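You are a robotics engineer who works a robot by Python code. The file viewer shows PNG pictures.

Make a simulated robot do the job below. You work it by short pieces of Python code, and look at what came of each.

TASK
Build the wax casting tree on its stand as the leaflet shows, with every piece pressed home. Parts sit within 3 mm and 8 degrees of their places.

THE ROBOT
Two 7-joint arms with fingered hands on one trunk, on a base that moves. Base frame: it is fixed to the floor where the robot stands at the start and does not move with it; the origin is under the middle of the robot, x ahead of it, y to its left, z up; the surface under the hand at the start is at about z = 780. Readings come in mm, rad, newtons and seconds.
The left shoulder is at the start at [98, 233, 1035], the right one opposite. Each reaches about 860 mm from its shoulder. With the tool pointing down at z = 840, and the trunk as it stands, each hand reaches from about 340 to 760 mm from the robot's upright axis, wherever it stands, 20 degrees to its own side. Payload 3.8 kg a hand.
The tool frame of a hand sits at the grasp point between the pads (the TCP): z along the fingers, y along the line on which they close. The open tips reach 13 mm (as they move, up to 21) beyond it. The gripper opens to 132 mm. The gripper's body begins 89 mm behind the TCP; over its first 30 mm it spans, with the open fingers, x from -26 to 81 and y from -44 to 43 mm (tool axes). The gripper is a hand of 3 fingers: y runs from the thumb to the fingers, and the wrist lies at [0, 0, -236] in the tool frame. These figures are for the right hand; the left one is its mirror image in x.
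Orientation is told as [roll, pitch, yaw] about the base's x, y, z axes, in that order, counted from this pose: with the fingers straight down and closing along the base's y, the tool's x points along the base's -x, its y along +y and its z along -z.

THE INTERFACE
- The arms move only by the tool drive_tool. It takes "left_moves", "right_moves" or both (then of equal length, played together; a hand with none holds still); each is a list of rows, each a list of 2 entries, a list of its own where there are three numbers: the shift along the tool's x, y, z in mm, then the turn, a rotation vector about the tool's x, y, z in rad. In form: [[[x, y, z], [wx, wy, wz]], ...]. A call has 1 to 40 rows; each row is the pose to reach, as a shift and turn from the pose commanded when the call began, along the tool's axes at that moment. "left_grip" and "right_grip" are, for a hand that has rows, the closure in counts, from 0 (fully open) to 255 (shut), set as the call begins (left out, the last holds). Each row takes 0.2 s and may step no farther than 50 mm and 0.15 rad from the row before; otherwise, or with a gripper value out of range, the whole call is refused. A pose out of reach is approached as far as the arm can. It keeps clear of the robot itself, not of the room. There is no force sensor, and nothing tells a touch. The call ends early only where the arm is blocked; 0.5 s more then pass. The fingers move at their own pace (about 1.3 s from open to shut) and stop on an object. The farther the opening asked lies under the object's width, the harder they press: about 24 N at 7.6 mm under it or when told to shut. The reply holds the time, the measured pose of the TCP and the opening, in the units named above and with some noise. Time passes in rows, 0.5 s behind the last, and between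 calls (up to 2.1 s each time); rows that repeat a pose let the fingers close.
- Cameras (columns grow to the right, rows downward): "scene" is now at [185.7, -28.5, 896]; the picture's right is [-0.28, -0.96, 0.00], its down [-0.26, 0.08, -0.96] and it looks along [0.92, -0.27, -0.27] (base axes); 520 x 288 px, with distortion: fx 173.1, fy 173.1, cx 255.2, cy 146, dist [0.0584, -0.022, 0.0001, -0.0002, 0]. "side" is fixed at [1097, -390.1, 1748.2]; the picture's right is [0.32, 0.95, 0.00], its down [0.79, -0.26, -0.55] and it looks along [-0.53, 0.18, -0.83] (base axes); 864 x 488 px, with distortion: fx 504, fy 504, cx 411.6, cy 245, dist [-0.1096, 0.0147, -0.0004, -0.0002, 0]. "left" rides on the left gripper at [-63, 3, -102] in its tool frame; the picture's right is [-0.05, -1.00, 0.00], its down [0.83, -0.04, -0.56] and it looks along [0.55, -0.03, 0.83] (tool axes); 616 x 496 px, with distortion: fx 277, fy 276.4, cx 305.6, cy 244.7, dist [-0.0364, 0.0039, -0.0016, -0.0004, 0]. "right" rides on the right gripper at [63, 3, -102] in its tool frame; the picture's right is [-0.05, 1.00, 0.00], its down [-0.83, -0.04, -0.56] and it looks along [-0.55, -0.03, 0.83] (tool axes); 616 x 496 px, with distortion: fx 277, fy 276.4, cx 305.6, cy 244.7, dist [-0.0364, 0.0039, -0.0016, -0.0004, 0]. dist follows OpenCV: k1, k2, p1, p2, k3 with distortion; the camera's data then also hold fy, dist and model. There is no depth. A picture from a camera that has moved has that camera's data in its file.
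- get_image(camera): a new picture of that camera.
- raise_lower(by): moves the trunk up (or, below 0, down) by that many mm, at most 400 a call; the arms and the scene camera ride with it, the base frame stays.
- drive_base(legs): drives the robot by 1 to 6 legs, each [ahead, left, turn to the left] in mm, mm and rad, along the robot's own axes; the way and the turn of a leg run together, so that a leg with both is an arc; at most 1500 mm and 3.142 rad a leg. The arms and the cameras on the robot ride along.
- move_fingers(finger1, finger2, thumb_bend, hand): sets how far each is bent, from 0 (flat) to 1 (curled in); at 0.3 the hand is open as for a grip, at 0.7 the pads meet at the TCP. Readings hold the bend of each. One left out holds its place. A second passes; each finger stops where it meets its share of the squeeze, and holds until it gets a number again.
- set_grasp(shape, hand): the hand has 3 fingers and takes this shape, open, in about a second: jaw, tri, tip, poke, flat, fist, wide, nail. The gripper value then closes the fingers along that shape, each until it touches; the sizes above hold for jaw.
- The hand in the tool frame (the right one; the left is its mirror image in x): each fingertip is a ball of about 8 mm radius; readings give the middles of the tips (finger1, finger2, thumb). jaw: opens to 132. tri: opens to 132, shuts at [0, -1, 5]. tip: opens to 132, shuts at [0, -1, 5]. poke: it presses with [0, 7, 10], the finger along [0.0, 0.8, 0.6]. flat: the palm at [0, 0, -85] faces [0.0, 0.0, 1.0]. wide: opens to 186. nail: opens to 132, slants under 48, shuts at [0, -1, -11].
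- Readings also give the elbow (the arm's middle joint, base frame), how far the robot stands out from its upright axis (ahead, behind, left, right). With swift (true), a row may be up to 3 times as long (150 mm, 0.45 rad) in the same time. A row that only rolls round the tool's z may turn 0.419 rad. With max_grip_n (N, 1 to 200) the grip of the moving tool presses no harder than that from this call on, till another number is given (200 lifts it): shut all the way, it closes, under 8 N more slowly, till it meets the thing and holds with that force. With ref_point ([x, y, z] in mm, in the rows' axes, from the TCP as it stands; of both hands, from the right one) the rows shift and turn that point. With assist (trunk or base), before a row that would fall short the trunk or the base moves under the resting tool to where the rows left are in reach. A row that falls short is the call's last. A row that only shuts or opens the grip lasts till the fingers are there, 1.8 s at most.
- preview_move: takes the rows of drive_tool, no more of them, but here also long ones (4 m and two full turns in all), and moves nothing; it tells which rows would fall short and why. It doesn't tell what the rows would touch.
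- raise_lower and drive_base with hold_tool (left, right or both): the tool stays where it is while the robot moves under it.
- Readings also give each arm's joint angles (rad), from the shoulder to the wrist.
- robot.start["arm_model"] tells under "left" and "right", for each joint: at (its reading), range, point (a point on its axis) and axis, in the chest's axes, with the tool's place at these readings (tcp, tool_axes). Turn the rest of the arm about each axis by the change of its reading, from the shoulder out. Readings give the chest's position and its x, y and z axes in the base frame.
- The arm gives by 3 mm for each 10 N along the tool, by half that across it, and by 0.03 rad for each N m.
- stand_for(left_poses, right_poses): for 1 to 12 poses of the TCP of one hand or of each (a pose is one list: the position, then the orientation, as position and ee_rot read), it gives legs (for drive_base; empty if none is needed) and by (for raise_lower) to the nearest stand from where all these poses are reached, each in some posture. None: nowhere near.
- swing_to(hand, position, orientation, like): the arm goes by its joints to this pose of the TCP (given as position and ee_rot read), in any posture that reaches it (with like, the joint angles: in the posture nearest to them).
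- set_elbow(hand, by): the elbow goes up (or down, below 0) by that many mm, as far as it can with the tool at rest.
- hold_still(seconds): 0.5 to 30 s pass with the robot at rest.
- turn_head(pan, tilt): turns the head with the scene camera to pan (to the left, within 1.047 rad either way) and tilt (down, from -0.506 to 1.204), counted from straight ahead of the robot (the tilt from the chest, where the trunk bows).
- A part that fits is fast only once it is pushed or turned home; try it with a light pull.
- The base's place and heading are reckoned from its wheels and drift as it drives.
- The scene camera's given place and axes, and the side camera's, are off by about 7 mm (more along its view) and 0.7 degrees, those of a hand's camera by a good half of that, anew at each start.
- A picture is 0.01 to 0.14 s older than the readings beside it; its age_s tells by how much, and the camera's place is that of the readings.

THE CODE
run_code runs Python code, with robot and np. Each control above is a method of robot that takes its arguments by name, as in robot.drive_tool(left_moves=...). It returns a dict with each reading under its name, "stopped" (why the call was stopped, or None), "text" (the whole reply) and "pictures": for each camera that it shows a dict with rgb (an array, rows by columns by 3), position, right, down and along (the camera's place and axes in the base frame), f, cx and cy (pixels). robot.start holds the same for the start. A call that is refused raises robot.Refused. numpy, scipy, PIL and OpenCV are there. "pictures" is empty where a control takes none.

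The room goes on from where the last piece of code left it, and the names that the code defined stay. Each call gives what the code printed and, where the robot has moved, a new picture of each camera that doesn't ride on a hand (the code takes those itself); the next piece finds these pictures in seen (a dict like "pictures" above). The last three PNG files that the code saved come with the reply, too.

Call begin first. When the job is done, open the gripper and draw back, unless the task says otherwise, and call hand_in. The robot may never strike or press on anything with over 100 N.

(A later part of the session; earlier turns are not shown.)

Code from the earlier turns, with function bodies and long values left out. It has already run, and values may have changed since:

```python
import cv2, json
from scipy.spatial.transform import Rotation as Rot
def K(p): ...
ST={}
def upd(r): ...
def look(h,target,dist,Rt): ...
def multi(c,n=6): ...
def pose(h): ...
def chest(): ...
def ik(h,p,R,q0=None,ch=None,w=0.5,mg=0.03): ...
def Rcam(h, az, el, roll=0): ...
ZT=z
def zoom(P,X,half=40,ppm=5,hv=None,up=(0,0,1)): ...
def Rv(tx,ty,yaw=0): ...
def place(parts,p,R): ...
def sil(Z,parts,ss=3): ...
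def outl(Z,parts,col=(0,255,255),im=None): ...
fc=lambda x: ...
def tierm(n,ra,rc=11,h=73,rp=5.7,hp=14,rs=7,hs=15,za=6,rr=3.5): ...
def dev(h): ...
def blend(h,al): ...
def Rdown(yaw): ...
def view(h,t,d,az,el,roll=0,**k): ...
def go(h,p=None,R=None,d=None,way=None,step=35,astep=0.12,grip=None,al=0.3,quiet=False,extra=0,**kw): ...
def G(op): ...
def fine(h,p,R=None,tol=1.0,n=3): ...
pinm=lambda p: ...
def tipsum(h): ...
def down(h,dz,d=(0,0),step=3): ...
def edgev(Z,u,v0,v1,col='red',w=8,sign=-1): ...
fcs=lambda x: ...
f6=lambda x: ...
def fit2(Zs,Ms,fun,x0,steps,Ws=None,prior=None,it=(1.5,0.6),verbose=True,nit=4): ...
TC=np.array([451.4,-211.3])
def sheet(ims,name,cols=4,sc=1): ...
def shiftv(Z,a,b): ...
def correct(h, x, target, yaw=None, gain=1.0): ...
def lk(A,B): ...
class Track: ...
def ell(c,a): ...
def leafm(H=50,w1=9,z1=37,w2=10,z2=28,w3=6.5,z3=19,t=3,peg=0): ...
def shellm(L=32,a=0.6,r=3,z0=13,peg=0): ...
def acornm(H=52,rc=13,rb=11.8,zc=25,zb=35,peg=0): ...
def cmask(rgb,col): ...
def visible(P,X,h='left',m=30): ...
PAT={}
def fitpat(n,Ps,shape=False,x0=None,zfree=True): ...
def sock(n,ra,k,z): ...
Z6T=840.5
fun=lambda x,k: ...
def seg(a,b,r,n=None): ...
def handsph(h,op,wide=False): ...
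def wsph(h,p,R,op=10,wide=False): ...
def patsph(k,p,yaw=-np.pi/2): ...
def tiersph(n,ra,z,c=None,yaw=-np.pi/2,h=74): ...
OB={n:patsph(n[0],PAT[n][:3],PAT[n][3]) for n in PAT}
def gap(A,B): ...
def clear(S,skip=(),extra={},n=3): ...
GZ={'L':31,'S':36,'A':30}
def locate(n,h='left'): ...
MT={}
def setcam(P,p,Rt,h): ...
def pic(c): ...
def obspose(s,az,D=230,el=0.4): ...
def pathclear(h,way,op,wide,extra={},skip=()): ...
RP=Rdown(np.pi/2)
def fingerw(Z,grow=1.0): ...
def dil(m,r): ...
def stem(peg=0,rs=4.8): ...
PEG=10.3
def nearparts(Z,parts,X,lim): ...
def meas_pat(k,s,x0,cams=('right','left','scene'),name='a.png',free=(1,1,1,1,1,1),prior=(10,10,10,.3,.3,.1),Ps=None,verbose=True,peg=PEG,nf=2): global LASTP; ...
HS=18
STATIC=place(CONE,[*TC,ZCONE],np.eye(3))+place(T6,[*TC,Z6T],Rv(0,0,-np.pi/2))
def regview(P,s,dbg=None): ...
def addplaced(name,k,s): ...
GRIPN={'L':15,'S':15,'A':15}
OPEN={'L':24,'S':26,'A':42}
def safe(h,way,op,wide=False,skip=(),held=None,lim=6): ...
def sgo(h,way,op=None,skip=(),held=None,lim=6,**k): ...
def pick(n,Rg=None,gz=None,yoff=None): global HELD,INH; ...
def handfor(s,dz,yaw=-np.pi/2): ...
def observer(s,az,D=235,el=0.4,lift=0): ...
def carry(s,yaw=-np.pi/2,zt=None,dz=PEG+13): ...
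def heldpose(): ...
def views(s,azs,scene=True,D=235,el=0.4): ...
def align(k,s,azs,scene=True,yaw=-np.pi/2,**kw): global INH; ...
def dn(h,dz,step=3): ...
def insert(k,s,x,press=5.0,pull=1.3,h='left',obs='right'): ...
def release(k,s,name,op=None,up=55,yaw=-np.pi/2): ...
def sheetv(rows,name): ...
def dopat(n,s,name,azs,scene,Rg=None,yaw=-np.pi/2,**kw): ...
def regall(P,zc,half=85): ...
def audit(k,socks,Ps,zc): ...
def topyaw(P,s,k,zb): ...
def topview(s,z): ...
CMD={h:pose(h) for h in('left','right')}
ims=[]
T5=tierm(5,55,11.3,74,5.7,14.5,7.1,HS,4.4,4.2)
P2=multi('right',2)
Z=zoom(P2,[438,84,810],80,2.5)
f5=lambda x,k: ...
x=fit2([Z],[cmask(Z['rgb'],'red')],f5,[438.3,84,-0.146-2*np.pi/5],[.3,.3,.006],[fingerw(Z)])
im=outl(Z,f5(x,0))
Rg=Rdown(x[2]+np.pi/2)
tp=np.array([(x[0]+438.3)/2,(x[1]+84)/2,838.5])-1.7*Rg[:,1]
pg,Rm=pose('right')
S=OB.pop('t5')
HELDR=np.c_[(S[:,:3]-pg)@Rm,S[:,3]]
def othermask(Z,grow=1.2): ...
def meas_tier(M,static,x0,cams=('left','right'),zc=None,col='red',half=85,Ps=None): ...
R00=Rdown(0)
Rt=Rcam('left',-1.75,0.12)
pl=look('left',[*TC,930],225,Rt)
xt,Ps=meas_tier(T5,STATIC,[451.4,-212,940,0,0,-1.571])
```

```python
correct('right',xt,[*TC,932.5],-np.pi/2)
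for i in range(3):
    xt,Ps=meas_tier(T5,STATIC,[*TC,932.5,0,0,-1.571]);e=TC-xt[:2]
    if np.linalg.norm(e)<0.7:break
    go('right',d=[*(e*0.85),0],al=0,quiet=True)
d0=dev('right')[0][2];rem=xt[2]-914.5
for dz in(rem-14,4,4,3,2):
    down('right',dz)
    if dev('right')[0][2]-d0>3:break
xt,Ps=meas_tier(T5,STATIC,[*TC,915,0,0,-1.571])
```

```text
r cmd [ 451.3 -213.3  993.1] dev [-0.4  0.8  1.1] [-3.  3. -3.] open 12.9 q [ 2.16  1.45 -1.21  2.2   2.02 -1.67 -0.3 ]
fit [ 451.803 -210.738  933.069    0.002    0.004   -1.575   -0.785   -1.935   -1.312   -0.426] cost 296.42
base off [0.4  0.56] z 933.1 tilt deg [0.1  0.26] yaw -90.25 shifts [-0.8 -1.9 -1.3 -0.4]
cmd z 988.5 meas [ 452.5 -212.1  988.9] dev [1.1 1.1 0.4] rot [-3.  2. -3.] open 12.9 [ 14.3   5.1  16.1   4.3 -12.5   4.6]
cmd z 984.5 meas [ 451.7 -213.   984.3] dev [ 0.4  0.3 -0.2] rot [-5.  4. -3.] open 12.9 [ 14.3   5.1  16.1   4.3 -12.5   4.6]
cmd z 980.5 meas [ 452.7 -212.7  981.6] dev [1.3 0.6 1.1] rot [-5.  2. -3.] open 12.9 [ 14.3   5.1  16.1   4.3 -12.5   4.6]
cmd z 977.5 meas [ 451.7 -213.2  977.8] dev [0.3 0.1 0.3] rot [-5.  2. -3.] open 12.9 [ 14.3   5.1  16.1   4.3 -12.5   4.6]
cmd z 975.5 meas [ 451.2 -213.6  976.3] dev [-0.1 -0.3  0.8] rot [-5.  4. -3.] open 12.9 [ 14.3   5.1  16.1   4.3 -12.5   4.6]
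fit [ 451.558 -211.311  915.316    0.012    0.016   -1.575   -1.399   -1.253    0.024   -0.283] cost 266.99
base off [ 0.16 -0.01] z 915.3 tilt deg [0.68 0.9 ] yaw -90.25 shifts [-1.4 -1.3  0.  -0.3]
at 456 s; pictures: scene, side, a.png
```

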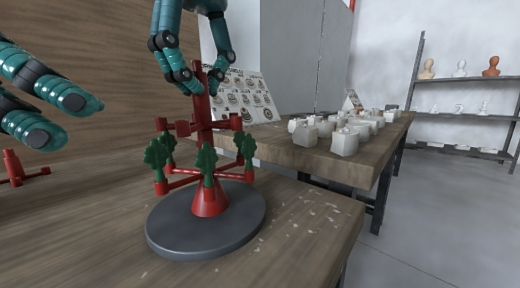

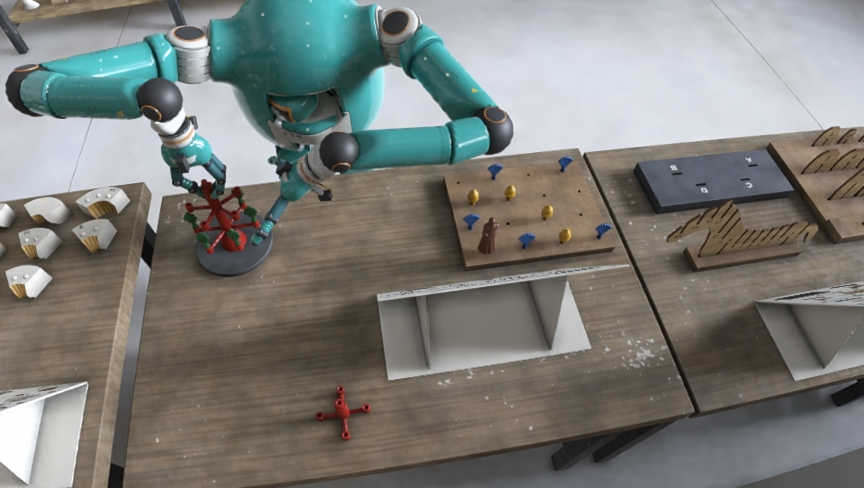

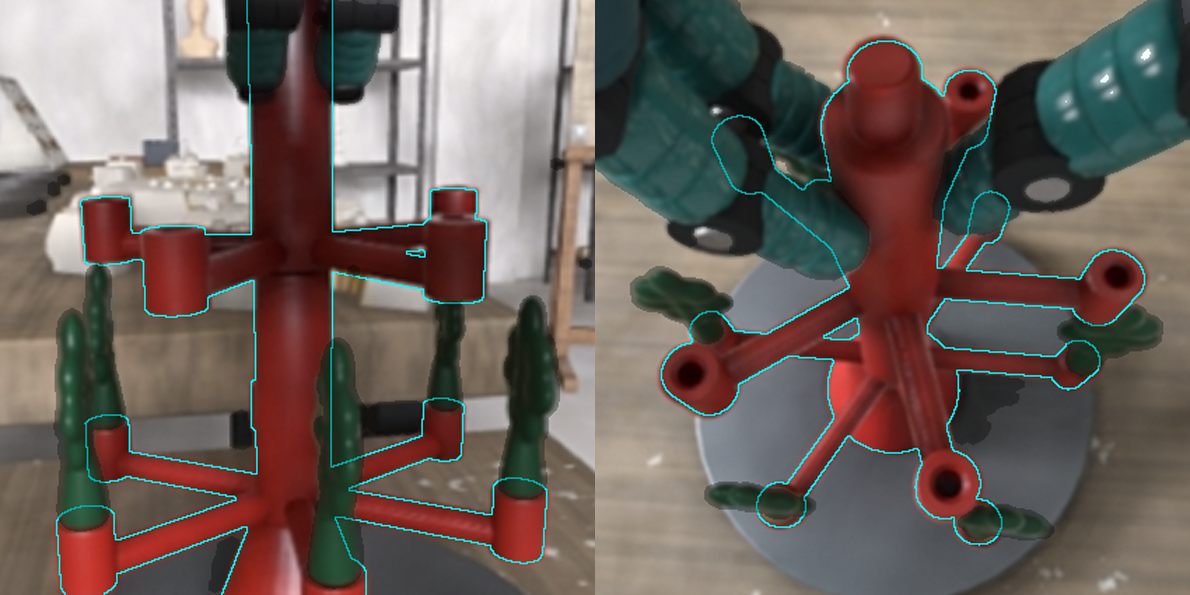

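```python
s2,s3=sock(5,55,2,923),sock(5,55,3,923)
tk=Track('left',[(s2,14,14,'red'),(s3,14,14,'red'),(sock(6,66,2,849),14,14,'red')]);ims=[]
for dz in(2,2,2,2,-7,-2,2+5,-5):
    down('right',dz);print('      ',tk().round(2).ravel());ims.append(zoom(tk.last,[*TC,915],16,7,hv=14)['rgb'])
sheet(ims,'a.png',8)
```

```text
cmd z 973.5 meas [ 450.6 -211.9  974.6] dev [-0.7  1.4  1.1] rot [-5.  2. -3.] open 12.9 [ 14.3   5.1  15.2   4.1 -12.5   4.6]
       [-0.02 -0.78  0.06 -1.68 -0.08 -0.09]
cmd z 971.5 meas [ 450.7 -212.2  974.2] dev [-0.7  1.1  2.7] rot [-5.  2. -3.] open 13.9 [ 13.    3.4  15.2   4.1 -14.7   3.6]
       [-0.32 -0.29 -0.27 -1.   -0.38 -0.22]
cmd z 969.5 meas [ 450.9 -212.8  972.5] dev [-0.5  0.5  3. ] rot [-5. -0. -3.] open 13.9 [ 13.    3.4  15.2   4.1 -14.7   3.6]
       [-0.52 -0.31 -0.48 -1.01 -0.55 -0.24]
cmd z 967.5 meas [ 450.9 -212.7  972.2] dev [-0.5  0.6  4.7] rot [-5. -0. -3.] open 14.0 [ 13.    3.4  15.2   4.1 -14.7   3.6]
       [-0.63 -0.26 -0.61 -0.9  -0.62 -0.18]
cmd z 974.5 meas [ 450.9 -212.7  973. ] dev [-0.5  0.6 -1.5] rot [-7.  4.  0.] open 14.0 [ 13.    3.4  15.2   4.1 -14.7   3.6]
       [-0.27 -0.14 -0.24 -0.87 -0.29 -0.16]
cmd z 976.5 meas [ 451.8 -213.3  975.8] dev [ 0.4 -0.  -0.7] rot [-7.  5.  0.] open 13.9 [ 13.    3.4  15.2   4.1 -14.7   3.6]
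       [-0.08 -0.23 -0.12 -0.87 -0.04 -0.25]
cmd z 969.5 meas [ 451.4 -213.3  974.4] dev [0.  0.  4.9] rot [-4.  2. -2.] open 14.0 [ 13.    3.4  15.2   4.1 -14.7   3.6]
       [-0.39 -0.45 -0.45 -1.17 -0.42 -0.37]
cmd z 974.5 meas [ 451.5 -213.3  974.9] dev [0.1 0.  0.4] rot [-4.  4. -2.] open 14.0 [ 13.    3.4  15.2   4.1 -14.7   3.6]
       [-0.17 -0.14 -0.19 -0.84 -0.25 -0.17]
at 461 s; pictures: scene, side, a.png
```

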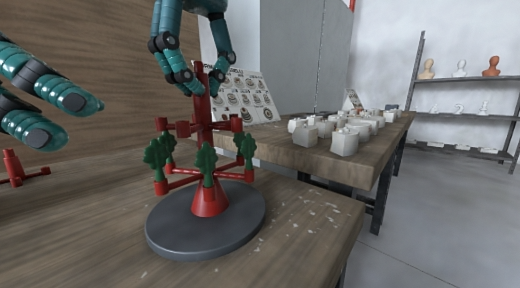

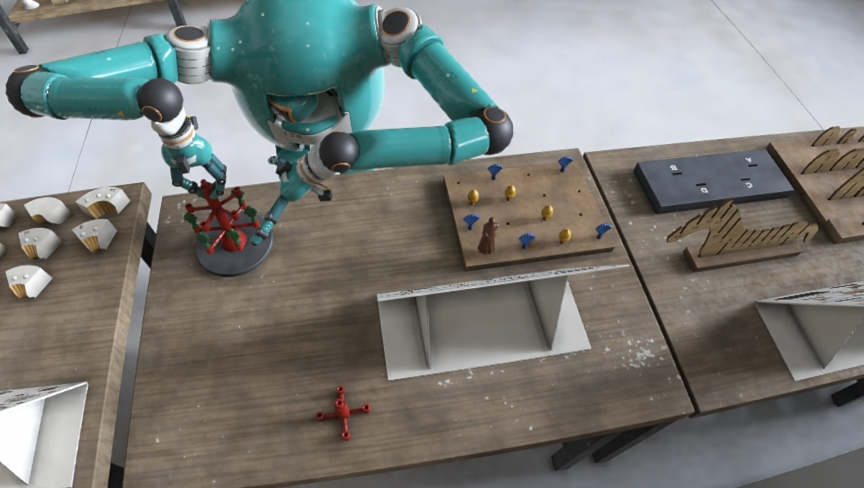

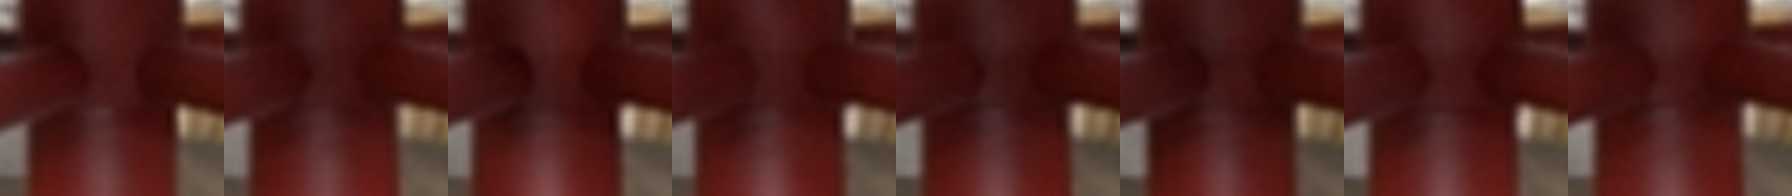

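```python
go('right',grip=G(44),al=0,quiet=True);go('right',d=[0,0,70],step=20,al=0.5)
xt5,Ps=meas_tier(T5,STATIC,[*TC,914.5,0,0,-1.571],zc=925)
Z5T=914.4
STATIC=STATIC+place(T5,[*TC,Z5T],Rv(0,0,-np.pi/2));OB['t5']=tiersph(5,55,Z5T)
S5=[sock(5,55,k,Z5T+HS) for k in range(5)]
for k,s in enumerate(S5):
    for yaw in(np.pi/2,-np.pi/2):
        R=Rdown(yaw);p=s+[0,0,GZ['S']+5]
        q,e=ik('left',p,R,[2.5,0.3,-1.3,1.3,-1.2,1.5,1.4 if yaw>0 else -1.7]);q2,e2=ik('left',p+[0,0,75],R,q)
        print(k,s.round(),round(yaw,1),'reach',round(e),round(e2),q2.round(2),clear(wsph('left',p,R,5),n=1),clear(wsph('left',p,R,16),n=1))
for n in('S1','S2','S3','S4','S5'):
    for yaw in(np.pi/2,-np.pi/2):
        R=Rdown(yaw);p=PAT[n][:3]+[0,0,41];q,e=ik('left',p,R,[2.0,2,-1.4,1.8,-1.3,1.5,0.3 if yaw>0 else -2.6]);print(n,round(yaw,1),round(e),q.round(2),clear(wsph('left',p,R,22),[n],n=2))
```

```text
r cmd [ 451.3 -213.3 1044.5] dev [ 0.2 -0.4  1.7] [-3.  1.  0.] open 44.3 q [ 2.23  1.43 -1.16  2.11  2.1  -1.77 -0.32]
fit [ 451.455 -211.902  913.588   -0.003   -0.008   -1.573    0.03    -0.828   -0.096   -0.835] cost 255.42
base off [ 0.06 -0.6 ] z 913.6 tilt deg [-0.2  -0.43] yaw -90.12 shifts [ 0.  -0.8 -0.1 -0.8]
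0 [ 451. -266.  932.] 1.6 reach 0 0 [ 2.61 -0.04 -1.32  0.72 -1.13  1.73  1.37] [('t5', 25)] [('t5', 27)]
0 [ 451. -266.  932.] -1.6 reach 0 0 [ 2.61 -0.04 -1.32  0.72 -1.13  1.74 -1.77] [('t5', 25)] [('t5', 27)]
1 [ 504. -228.  932.] 1.6 reach 0 0 [ 2.55  0.06 -1.35  0.73 -1.15  1.74  1.26] [('t5', -2)] [('t5', -4)]
1 [ 504. -228.  932.] -1.6 reach 0 0 [ 2.55  0.06 -1.35  0.73 -1.16  1.75 -1.88] [('t5', 6)] [('t5', 5)]
2 [ 484. -167.  932.] 1.6 reach 0 0 [ 2.51  0.33 -1.35  1.21 -1.12  1.67  1.45] [('t5', 12)] [('t5', 12)]
2 [ 484. -167.  932.] -1.6 reach 0 0 [ 2.51  0.33 -1.35  1.21 -1.12  1.68 -1.69] [('t5', 25)] [('t5', 24)]
3 [ 419. -167.  932.] 1.6 reach 0 0 [ 2.55  0.37 -1.32  1.44 -1.06  1.62  1.65] [('t5', 25)] [('t5', 24)]
3 [ 419. -167.  932.] -1.6 reach 0 0 [ 2.55  0.37 -1.31  1.44 -1.07  1.62 -1.49] [('t5', 12)] [('t5', 12)]
4 [ 399. -228.  932.] 1.6 reach 0 0 [ 2.6   0.17 -1.31  1.2  -1.07  1.64  1.64] [('t5', 6)] [('t5', 5)]
4 [ 399. -228.  932.] -1.6 reach 0 0 [ 2.6   0.16 -1.3   1.2  -1.07  1.64 -1.5 ] [('t5', -2)] [('t5', -4)]
S1 1.6 0 [ 1.83  2.29 -1.69  2.39 -1.48  1.2   0.47] [('A2', 25), ('A1', 58)]
S1 -1.6 0 [ 1.84  2.29 -1.7   2.39 -1.48  1.2  -2.67] [('A2', 18), ('A1', 47)]
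S2 1.6 0 [ 1.87  2.33 -1.85  1.82 -1.32  1.21 -0.19] [('A3', 110), ('S1', 141)]
S2 -1.6 41 [ 1.97  2.34 -1.9   1.98 -1.57  1.25 -2.97] [('A3', 103), ('S1', 118)]
S3 1.6 0 [ 1.84  1.74 -1.52  2.11 -1.45  1.29  0.77] [('F', -4), ('A1', 16)]
S3 -1.6 0 [ 1.84  1.74 -1.52  2.11 -1.45  1.29 -2.37] [('F', -8), ('A1', 22)]
S4 1.6 0 [ 1.8   1.7  -1.54  1.64 -1.36  1.31  0.32] [('A3', 45), ('F', 52)]
S4 -1.6 0 [ 1.79  1.7  -1.53  1.64 -1.36  1.31 -2.82] [('F', 4), ('A3', 57)]
S5 1.6 0 [ 1.66  1.66 -1.53  1.   -1.2   1.36 -0.31] [('A4', 62), ('A3', 85)]
S5 -1.6 53 [ 1.03  1.72 -0.74  1.36 -1.56  1.36 -2.97] [('A4', 60), ('A3', 97)]
at 463 s; pictures: scene, side, a.png
```

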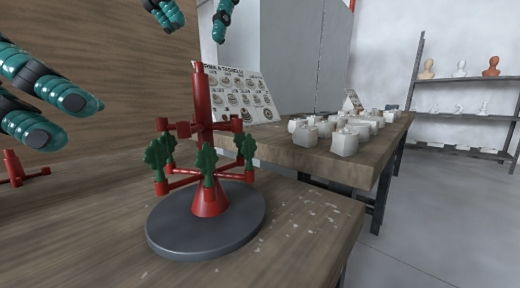

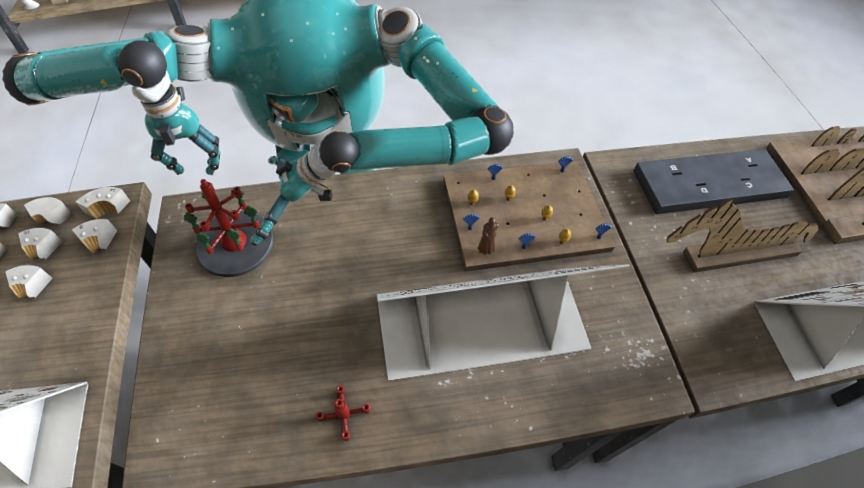

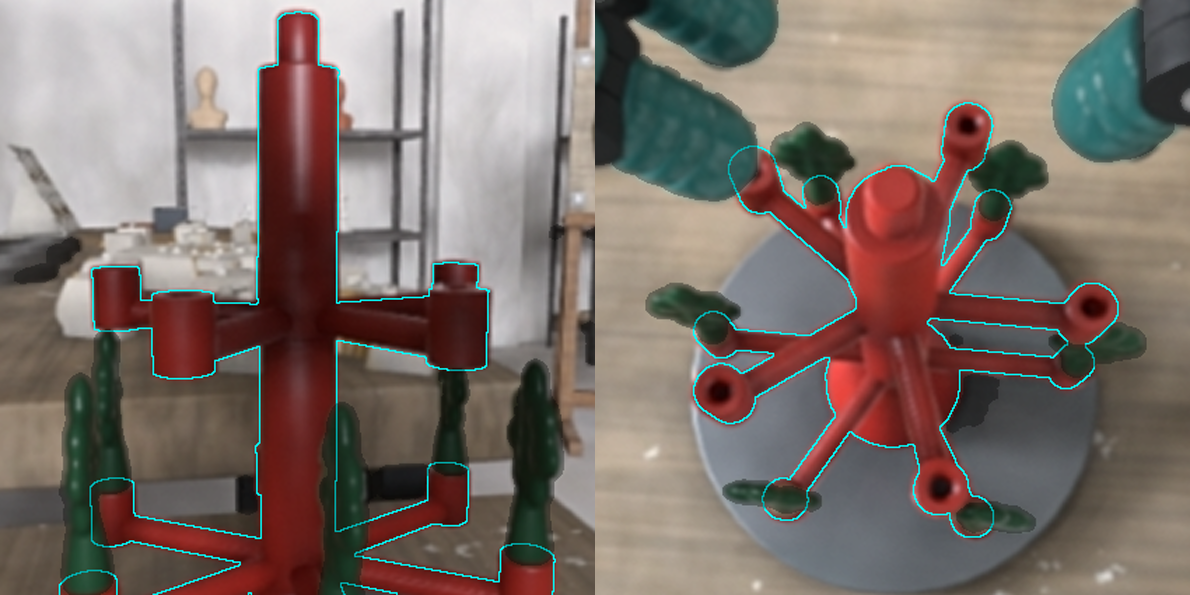

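```python
GZ['S']=37
sgo('left',[(CMD['left'][0]+[0,120,60],CMD['left'][1]),([450,200,1040],RP)],quiet=True)
upd(robot.set_grasp(shape='jaw',hand='left'))
sgo('right',[([440,-330,1060],Rcam('right',1.3,0.6))],quiet=True);upd(robot.set_grasp(shape='wide',hand='right'))
upd(robot.turn_head(pan=-0.6,tilt=0.25))
def carry(s,yaw=-np.pi/2,zt=None,dz=PEG+13):
    p,R=CMD['left'];q,Rq=handfor(s,dz,yaw);zt=zt or max(q[2]+62,985)
    way=[(p*[1,1,0]+[0,0,985],R),([440,min(p[1],290),1000],R),([q[0],q[1]+150,zt],Rq),([q[0],q[1],zt],Rq),(q+[0,0,18],Rq)]
    sgo('left',way,held=HELD,quiet=True,step=40,lim=4);sgo('left',[(q,Rq)],held=HELD,lim=2,step=10,quiet=True);fine('left',q,Rq,tol=1.5,n=1)
def pick(n,Rg=None,gz=None,yoff=None):
    k=n[0];Rg=Rdown(np.pi/2+0.03) if Rg is None else Rg;gz=GZ[k] if gz is None else gz;yoff=(-0.4 if k!='A' else 1.3) if yoff is None else yoff
    p,R=CMD['left'];X=PAT[n][:3];zt=max(p[2],990);G0=X+[0,0,gz]-5*Rg[:,2]-yoff*Rg[:,1]
    way=[(p*[1,1,0]+[0,0,zt],R)]+([([440,min(X[1],260),1010],Rg)] if p[1]<250 else [])+[(G0*[1,1,0]+[0,0,985],Rg),(G0+[0,0,42],Rg)]
    sgo('left',way,OPEN[k],quiet=True,grip=G(OPEN[k]) if ST['left_opening']>OPEN[k] else None,lim=3)
    x,im1=locate(n);print(' seen',x.round(2),'prior',PAT[n].round(2));assert np.linalg.norm(x[:2]-X[:2])<5
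    G0=np.r_[(x[:2]+X[:2])/2,X[2]+gz]-5*Rg[:,2]-yoff*Rg[:,1]
    go('left',grip=G(OPEN[k]),quiet=True)
    sgo('left',[(G0,Rg)],OPEN[k],skip=[n],step=12,quiet=True,lim=3);fine('left',G0,Rg,tol=1.3,n=2)
    for i in range(2):
        x,im2=locate(n);e=(x[:3]+[0,0,gz]-5*Rg[:,2]-yoff*Rg[:,1]-pose('left')[0])*[1,1,0];print(' off',e.round(2))
        if np.linalg.norm(e)<0.9:break
        go('left',d=e*0.7,al=0,quiet=True)
    go('left',grip=255,max_grip_n=GRIPN[k],al=0);pg,Rm=pose('left')
    global INH,HELD
    INH=(Rm.T@(x[:3]-pg),Rm.T@Rv(0,0,-np.pi/2+(0.03 if k!='A' else 0)))
    S=np.r_[OB.pop(n),[[*(X-[0,0,8]),3]]];HELD=np.c_[(S[:,:3]-pg)@Rm,S[:,3]]
    go('left',d=[0,0,16],step=4,al=0,quiet=True);go('left',d=[0,0,55],step=15,al=0.4)
    print(' opening',ST['left_opening'],'inhand',INH[0].round(1))
    return np.vstack([im2,cv2.resize(pic('left')['rgb'][130:330,220:400],(272,302),interpolation=cv2.INTER_CUBIC)])
s=S5[2];im=pick('S2');observer(s,1.45,lift=10);carry(s)
x,ims=align('S',s,[1.45],True);sheet(ims+[im],'a.png',5)
```

```text
seen [343.23 603.18 801.    -1.55] prior [344.42 604.25 801.    -1.52]
 fine l [343.2 603.3 843.1] err [-0.2 -0.4  0.1] [-0.002  0.     1.601]
 off [-0.77  2.12 -0.  ]
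 off [-0.47  0.76 -0.  ]
l cmd [343.5 604.3 842.8] dev [-1.2  1.3  0.9] [ 0. -3.  0.] open 4.2 q [ 1.7   2.32 -1.75  1.82 -1.25  1.14 -0.19]
l cmd [343.5 604.3 913.8] dev [-0.1  1.4  1.4] [ 0. -3.  0.] open 3.8 q [ 1.75  2.39 -1.57  1.8  -1.22  1.38 -0.2 ]
 opening 3.8 inhand [-0.7  0.2 42.7]
 fine l [ 482.6 -167.4  998.5] err [-1.3  0.1  0.1] [-0.001 -0.005  1.572]
  tip-socket [ 0.96 -2.74 12.16] collar [ 0.86 -2.6  22.45] lean deg [-0.5  0.8] yaw -93.2 [ 0.1  0.1 -0.6]
l cmd [ 482.7 -165.9  990.9] dev [-0.  -0.1  0.8] [ 1. -1.  1.] open 3.5 q [ 2.38  0.32 -1.31  1.31 -1.25  1.65  1.58]
  tip-socket [-1.16  0.01  5.13] collar [-1.07 -0.08 15.43] lean deg [ 0.5 -0.5] yaw -89.8 [ 0.1  0.4 -0.6]
  tip-socket [0.2  0.27 4.69] collar [ 0.26  0.23 14.99] lean deg [ 0.3 -0.3] yaw -90.0 [ 0.1  0.2 -0.6]
at 494 s; pictures: scene, side, a.png
```

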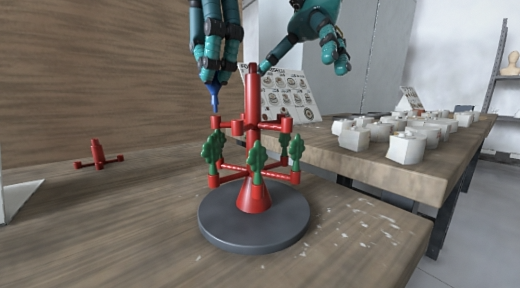

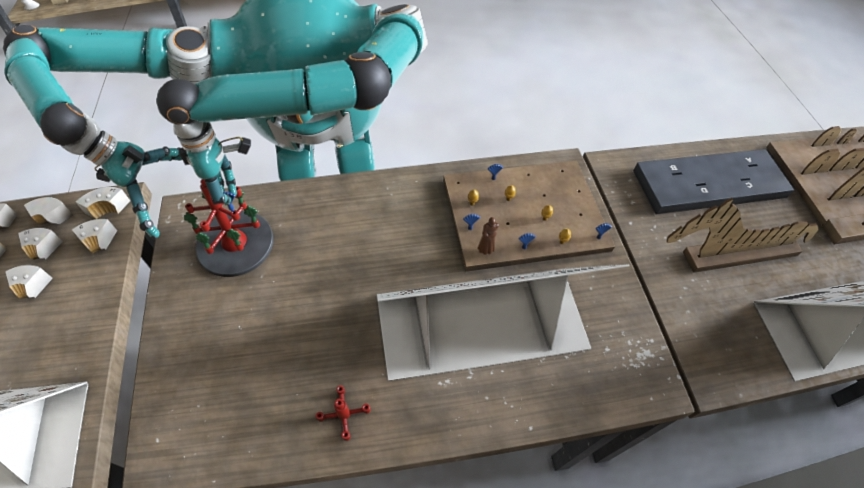

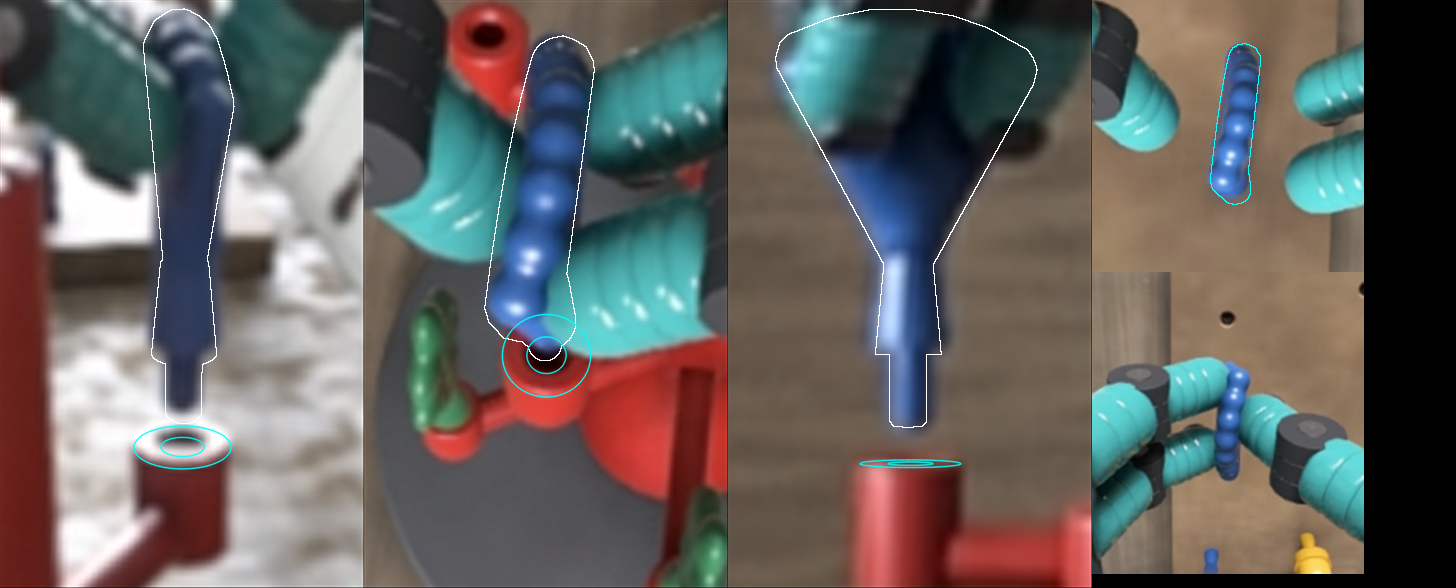

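```python
i1=insert('S',s,x,pull=1.7);i2=release('S',s,'s2');sheetv([i1+i2],'a.png')
```

```text
give [ 1.2  1.2  1.6 -0.2  3.   4.7 -1.1  5.3  1.1] rise on pull 0.48, end 0.26
at 503 s; pictures: scene, side, a.png
```

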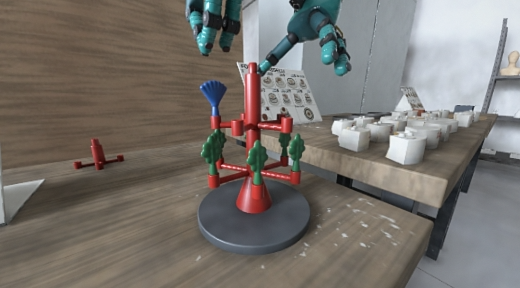

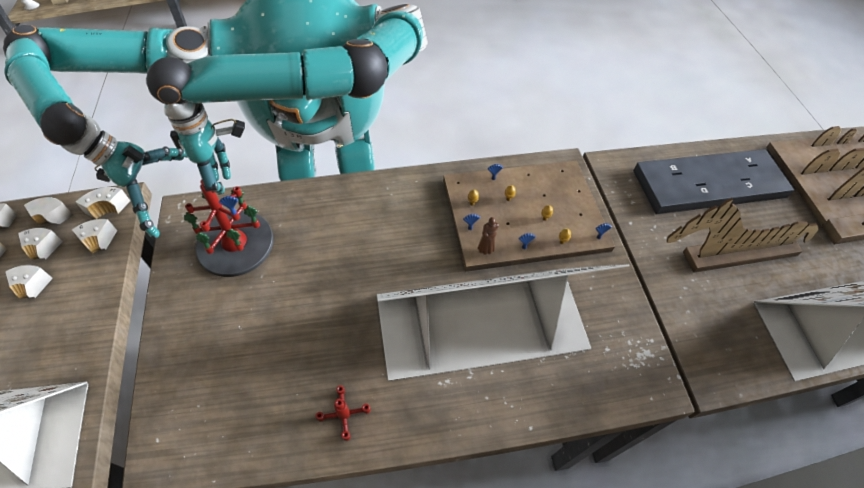

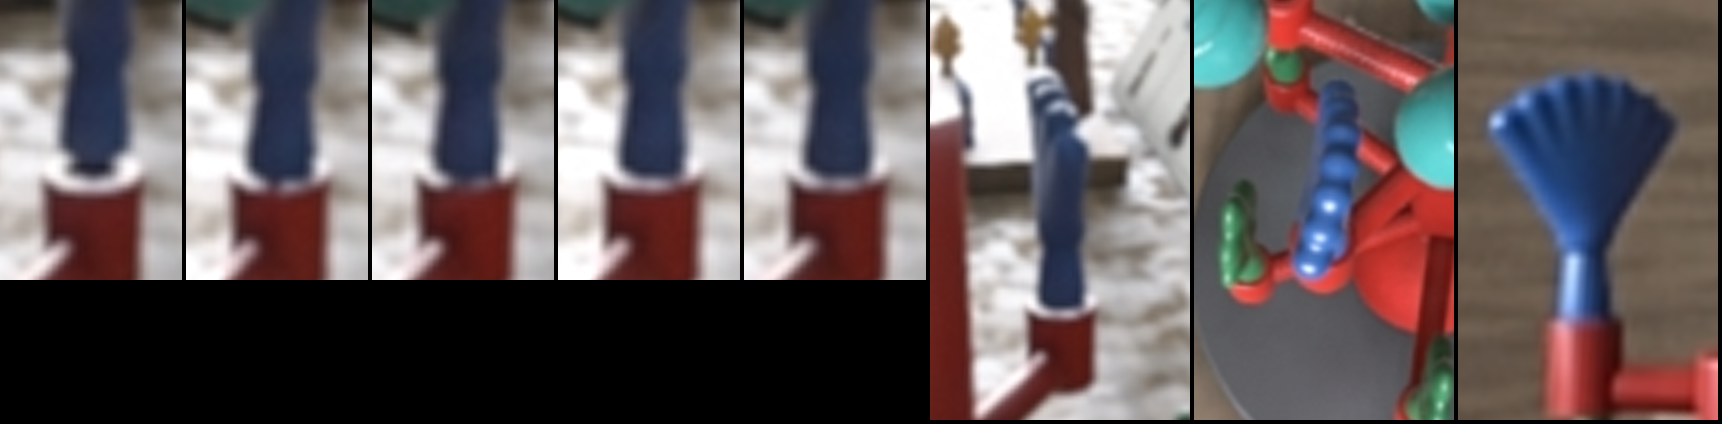

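```python
s=S5[1]
for lean in(0.0,0.12,0.2):
    Rg=Rot.from_euler('x',lean).as_matrix()@Rdown(-np.pi/2);p=s+[0,0,37]-5*Rg[:,2]
    q,e=ik('left',p,Rg,[2.5,0.1,-1.3,0.8,-1.2,1.7,-1.8]);q2,e2=ik('left',p+[0,0,85],Rg,q)
    q3,e3=ik('left',PAT['S1'][:3]+[0,0,42],Rg,[1.84,2.29,-1.7,2.39,-1.48,1.2,-2.67])
    print(lean,round(e),round(e2),q2.round(2),clear(wsph('left',p,Rg,5),n=2),clear(wsph('left',p,Rg,16),n=1),round(e3),q3.round(2),clear(wsph('left',PAT['S1'][:3]+[0,0,42],Rg,26),['S1'],n=1))
    for az in(1.2,1.9):
        po,Rt=obspose(s,az,240);print('   ',az,round(ik('right',po,Rt)[1]),clear(wsph('right',po,Rt,0,True),extra={'h':np.r_[wsph('left',p,Rg),wsph('left',p+[0,0,50],Rg)]},n=2))
```

```text
0.0 0 0 [ 2.56  0.04 -1.3   0.69 -1.19  1.78 -1.89] [('t5', 6), ('s2', 33)] [('t5', 5)] 0 [ 1.84  2.29 -1.7   2.39 -1.48  1.2  -2.67] [('A2', 17)]
    1.2 0 [('h', 60), ('t5', 92)]
    1.9 0 [('h', 53), ('t5', 113)]
0.12 0 1 [ 2.64 -0.22 -1.34  0.19 -1.25  1.95 -2.14] [('t5', 10), ('s2', 33)] [('t5', 9)] 0 [ 1.83  2.25 -1.67  2.46 -1.61  1.26 -2.52] [('A2', 18)]
    1.2 0 [('h', 49), ('t5', 92)]
    1.9 0 [('h', 38), ('t5', 113)]
0.2 0 10 [ 2.66 -0.24 -1.5   0.19 -1.12  1.96 -2.14] [('t5', 12), ('s2', 33)] [('t5', 10)] 0 [ 0.85  2.33 -0.84  2.48 -1.54  0.97 -2.4 ] [('A2', 18)]
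    1.2 0 [('h', 39), ('t5', 92)]
    1.9 0 [('h', 29), ('t5', 113)]
at 503 s; pictures: none, as the robot has not moved
```

```python
Rg=Rot.from_euler('x',0.07).as_matrix()@Rdown(-np.pi/2+0.03)
sgo('left',[([470,-50,1040],RP),([450,150,1030],Rdown(0)),([440,260,1010],Rg)],quiet=True)
im=pick('S1',Rg);observer(s,1.2,D=240,lift=10);carry(s)
x,ims=align('S',s,[1.2,1.85],False,D=240);sheet(ims+[im],'a.png',5)
sheet([zoom(pic(c),[*TC,985],70,4)['rgb'] for c in('right','scene','left')],'b.png')
```

```text
seen [348.16 423.23 801.    -1.49] prior [348.87 424.54 801.    -1.53]
 fine l [348.1 423.4 844.5] err [-0.9 -0.2  1.5] [ 0.002  0.068 -1.532]
 off [ 0.13 -1.29 -0.  ]
 off [-0.38 -0.96 -0.  ]
l cmd [349.2 421.5 843.4] dev [-1.4 -0.2 -0.3] [-1. -2.  6.] open 6.5 q [ 1.49  2.27 -1.39  2.44 -1.5   1.11 -2.54]
l cmd [349.2 421.5 914.4] dev [-1.6 -0.9 -0.3] [-1. -2.  4.] open 6.6 q [ 1.6   2.37 -1.22  2.42 -1.28  1.32 -2.64]
 opening 6.6 inhand [-2.3 -0.5 42. ]
 fine l [ 502.7 -229.5  997.8] err [-1.3 -0.6  0. ] [ 0.001  0.065 -1.563]
  tip-socket [-3.85  2.74 10.5 ] collar [-3.37  1.9  20.76] lean deg [ 2.7 -4.7] yaw -91.6 [-0.8 -0.   0.6]
l cmd [ 504.8 -227.3  992. ] dev [-0.5  1.  -0.1] [3. 2. 0.] open 5.7 q [ 2.44  0.12 -1.36  0.98 -1.27  1.62 -1.7 ]
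  tip-socket [-0.2   0.15  3.96] collar [-0.2   0.62 14.25] lean deg [0.  2.6] yaw -90.9 [-0.5 -0.8  1.5]
l cmd [ 505.  -230.   992.5] dev [0.3 0.7 0.3] [-1. -1. -2.] open 5.7 q [ 2.46  0.07 -1.37  0.9  -1.26  1.66 -1.72]
  tip-socket [ 0.19 -1.99  4.6 ] collar [ 0.16 -1.88 14.9 ] lean deg [-0.1  0.6] yaw -90.8 [-0.5 -0.3  0.6]
  tip-socket [-0.05 -0.16  4.5 ] collar [-0.01  0.03 14.8 ] lean deg [0.2 1.1] yaw -90.9 [-0.5 -0.6  0.9]
at 537 s; pictures: scene, side, a.png, b.png
```

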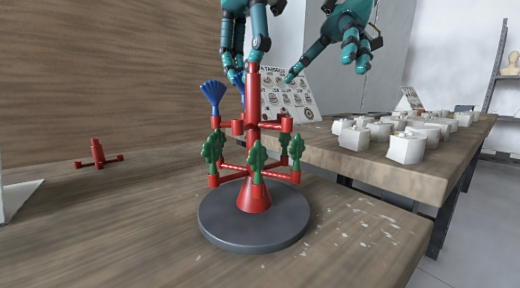

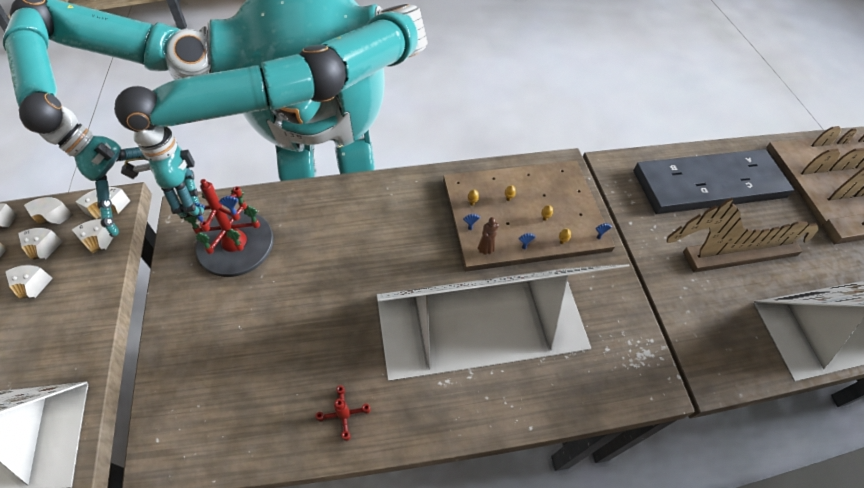

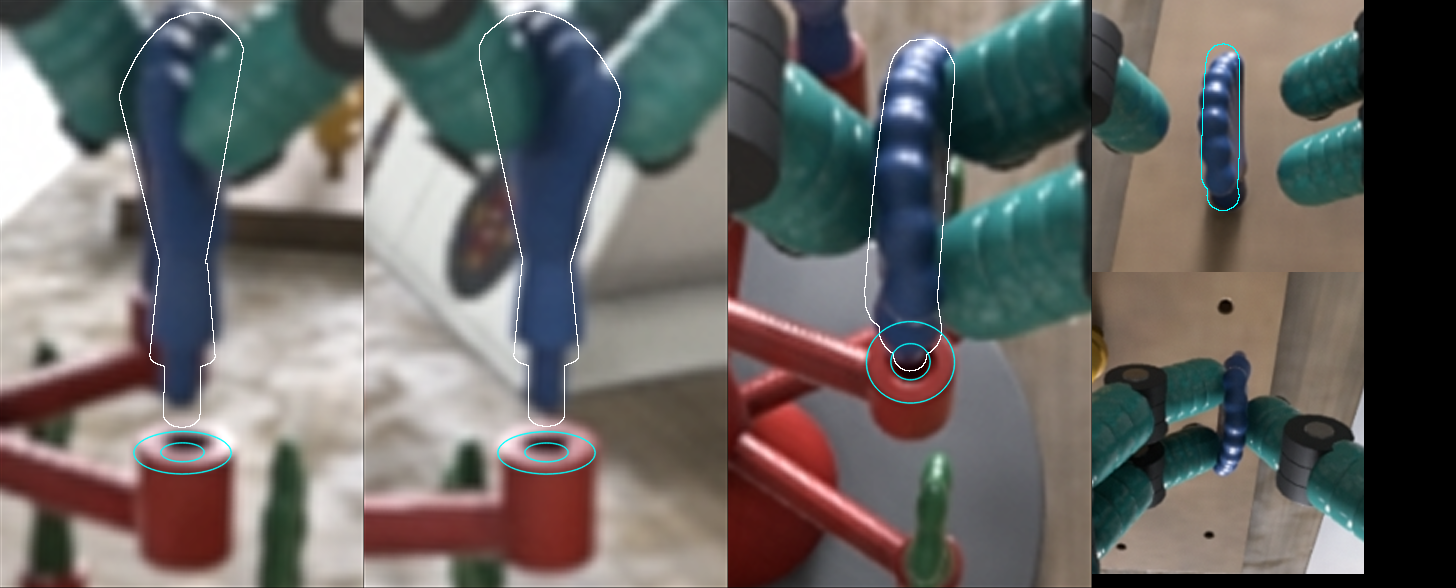

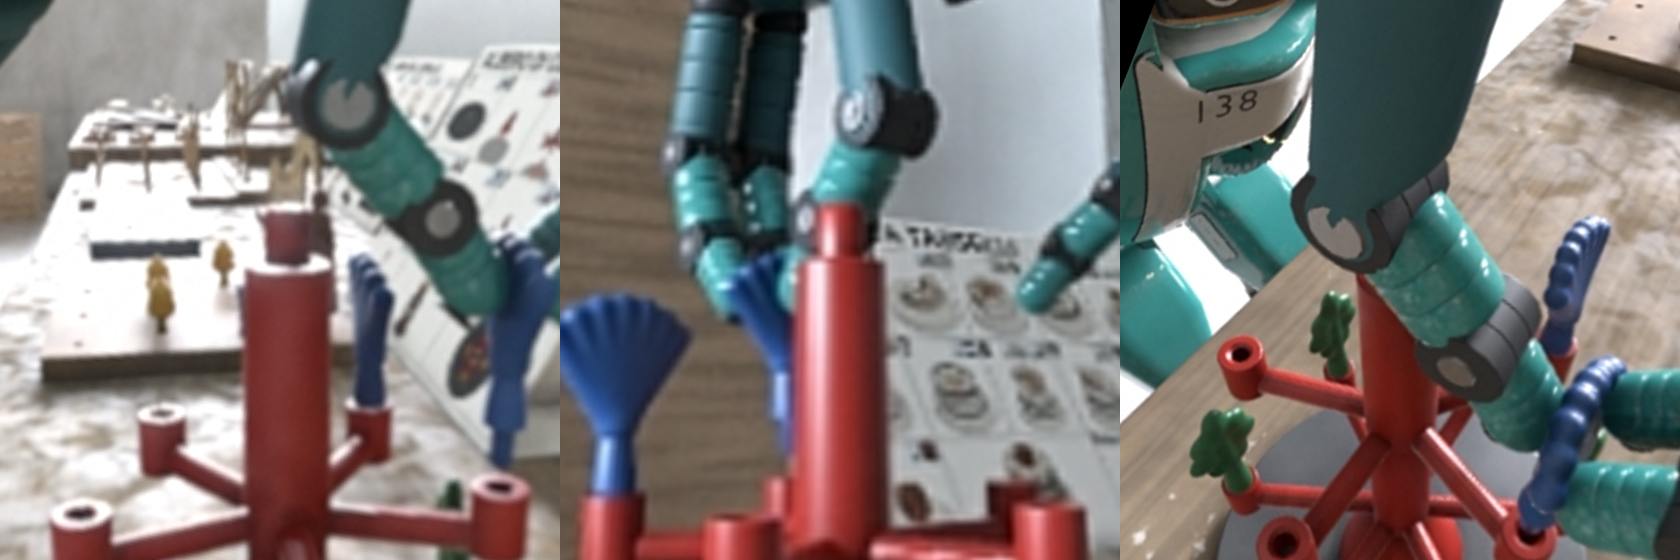

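```python
x[2]+=1.0
i1=insert('S',s,x,pull=1.7);i2=release('S',s,'s1',op=17);sheetv([i1+i2],'a.png')
```

```text
give [-0.1  0.1  0.1 -0.9  2.1  3.8 -0.7  3.  -0.5] rise on pull -0.28, end -0.22
at 545 s; pictures: scene, side, a.png
```

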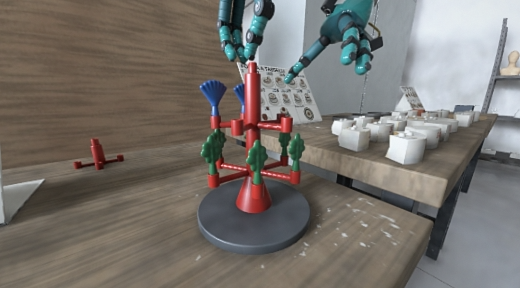

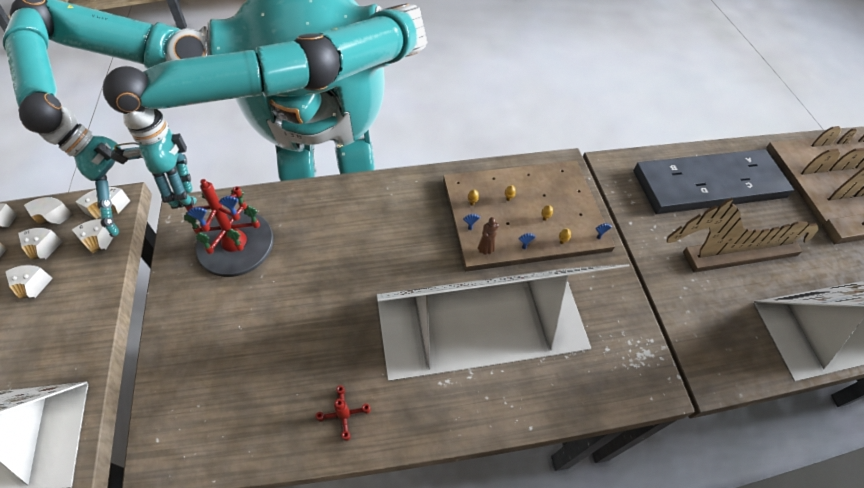

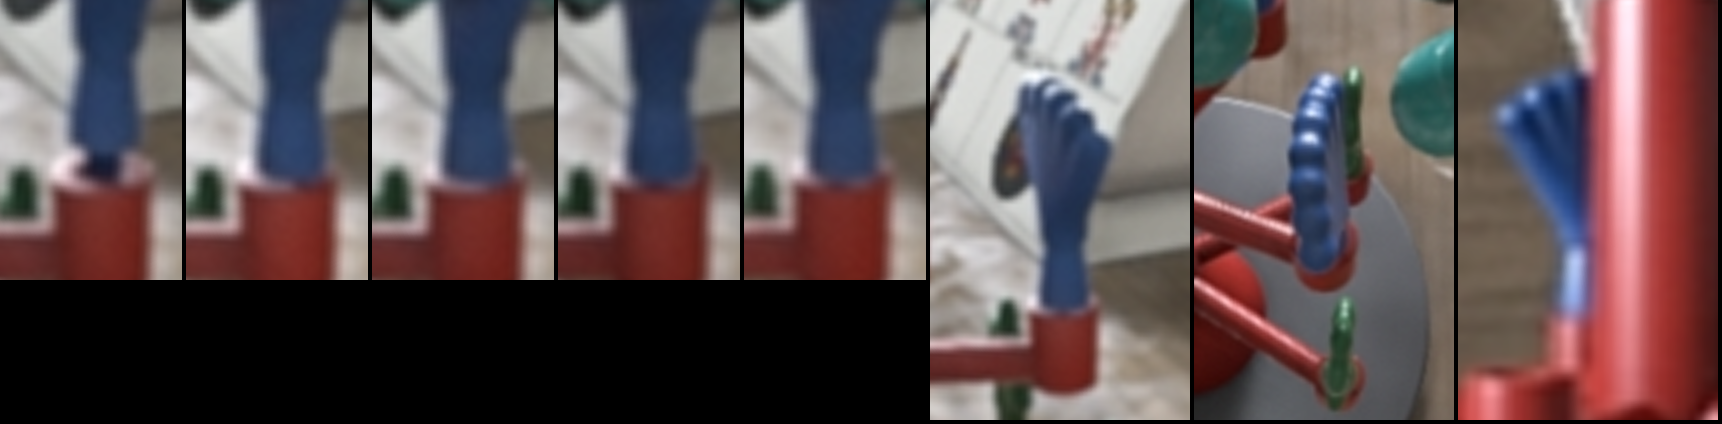

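```python
sgo('left',[(CMD['left'][0]+[0,0,25],CMD['left'][1]),([480,-60,1050],Rdown(-1.3)),([450,120,1030],Rdown(0)),([440,260,1010],RP)],quiet=True,lim=4)
dopat('S5',S5[3],'s3',[1.5],True,D=240)
```

```text
seen [551.81 630.4  801.    -1.54] prior [551.29 630.91 801.    -1.47]
 fine l [550.5 630.8 842.5] err [-0.7  0.2 -0.5] [0.    0.001 1.602]
 off [2.23 0.01 0.  ]
 off [ 0.16  0.36 -0.  ]
l cmd [552.5 630.7 842.8] dev [-0.7  0.5  0.8] [-1. -2.  1.] open 4.1 q [ 1.89  1.65 -1.86  1.   -1.09  1.3  -0.31]
l cmd [552.5 630.7 913.8] dev [-2.1 -2.1  2.9] [-1. -2.  1.] open 3.4 q [ 2.03  1.69 -1.79  0.98 -1.2   1.49 -0.29]
 opening 3.4 inhand [-0.2 -0.3 42.6]
 fine l [ 418.5 -166.8  996.9] err [-0.1  0.2 -1.4] [-0.002 -0.001  1.568]
  tip-socket [-1.34 -2.34 11.19] collar [-1.13 -2.38 21.49] lean deg [ 1.2 -0.2] yaw -93.8 [-0.5  0.4 -0. ]
l cmd [ 418.7 -164.3  991.2] dev [-1.5  0.1 -2.2] [ 2. -3.  1.] open 4.0 q [ 2.66  0.38 -1.59  1.57 -0.97  1.34  1.7 ]
  tip-socket [-1.24  0.4   2.69] collar [-1.22  0.44 12.99] lean deg [0.1 0.2] yaw -89.5 [-0.4 -0.1  0. ]
  tip-socket [0.33 0.65 3.38] collar [ 0.34  0.65 13.68] lean deg [0.1 0. ] yaw -89.3 [-0.4 -0.   0.1]
 give [-1.   0.1  0.3 -0.9  0.7  2.5  3.4  5.3 -1.4  4.8  1.8] rise on pull -0.67, end 0.03
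at 582 s; pictures: scene, side, a.png
```

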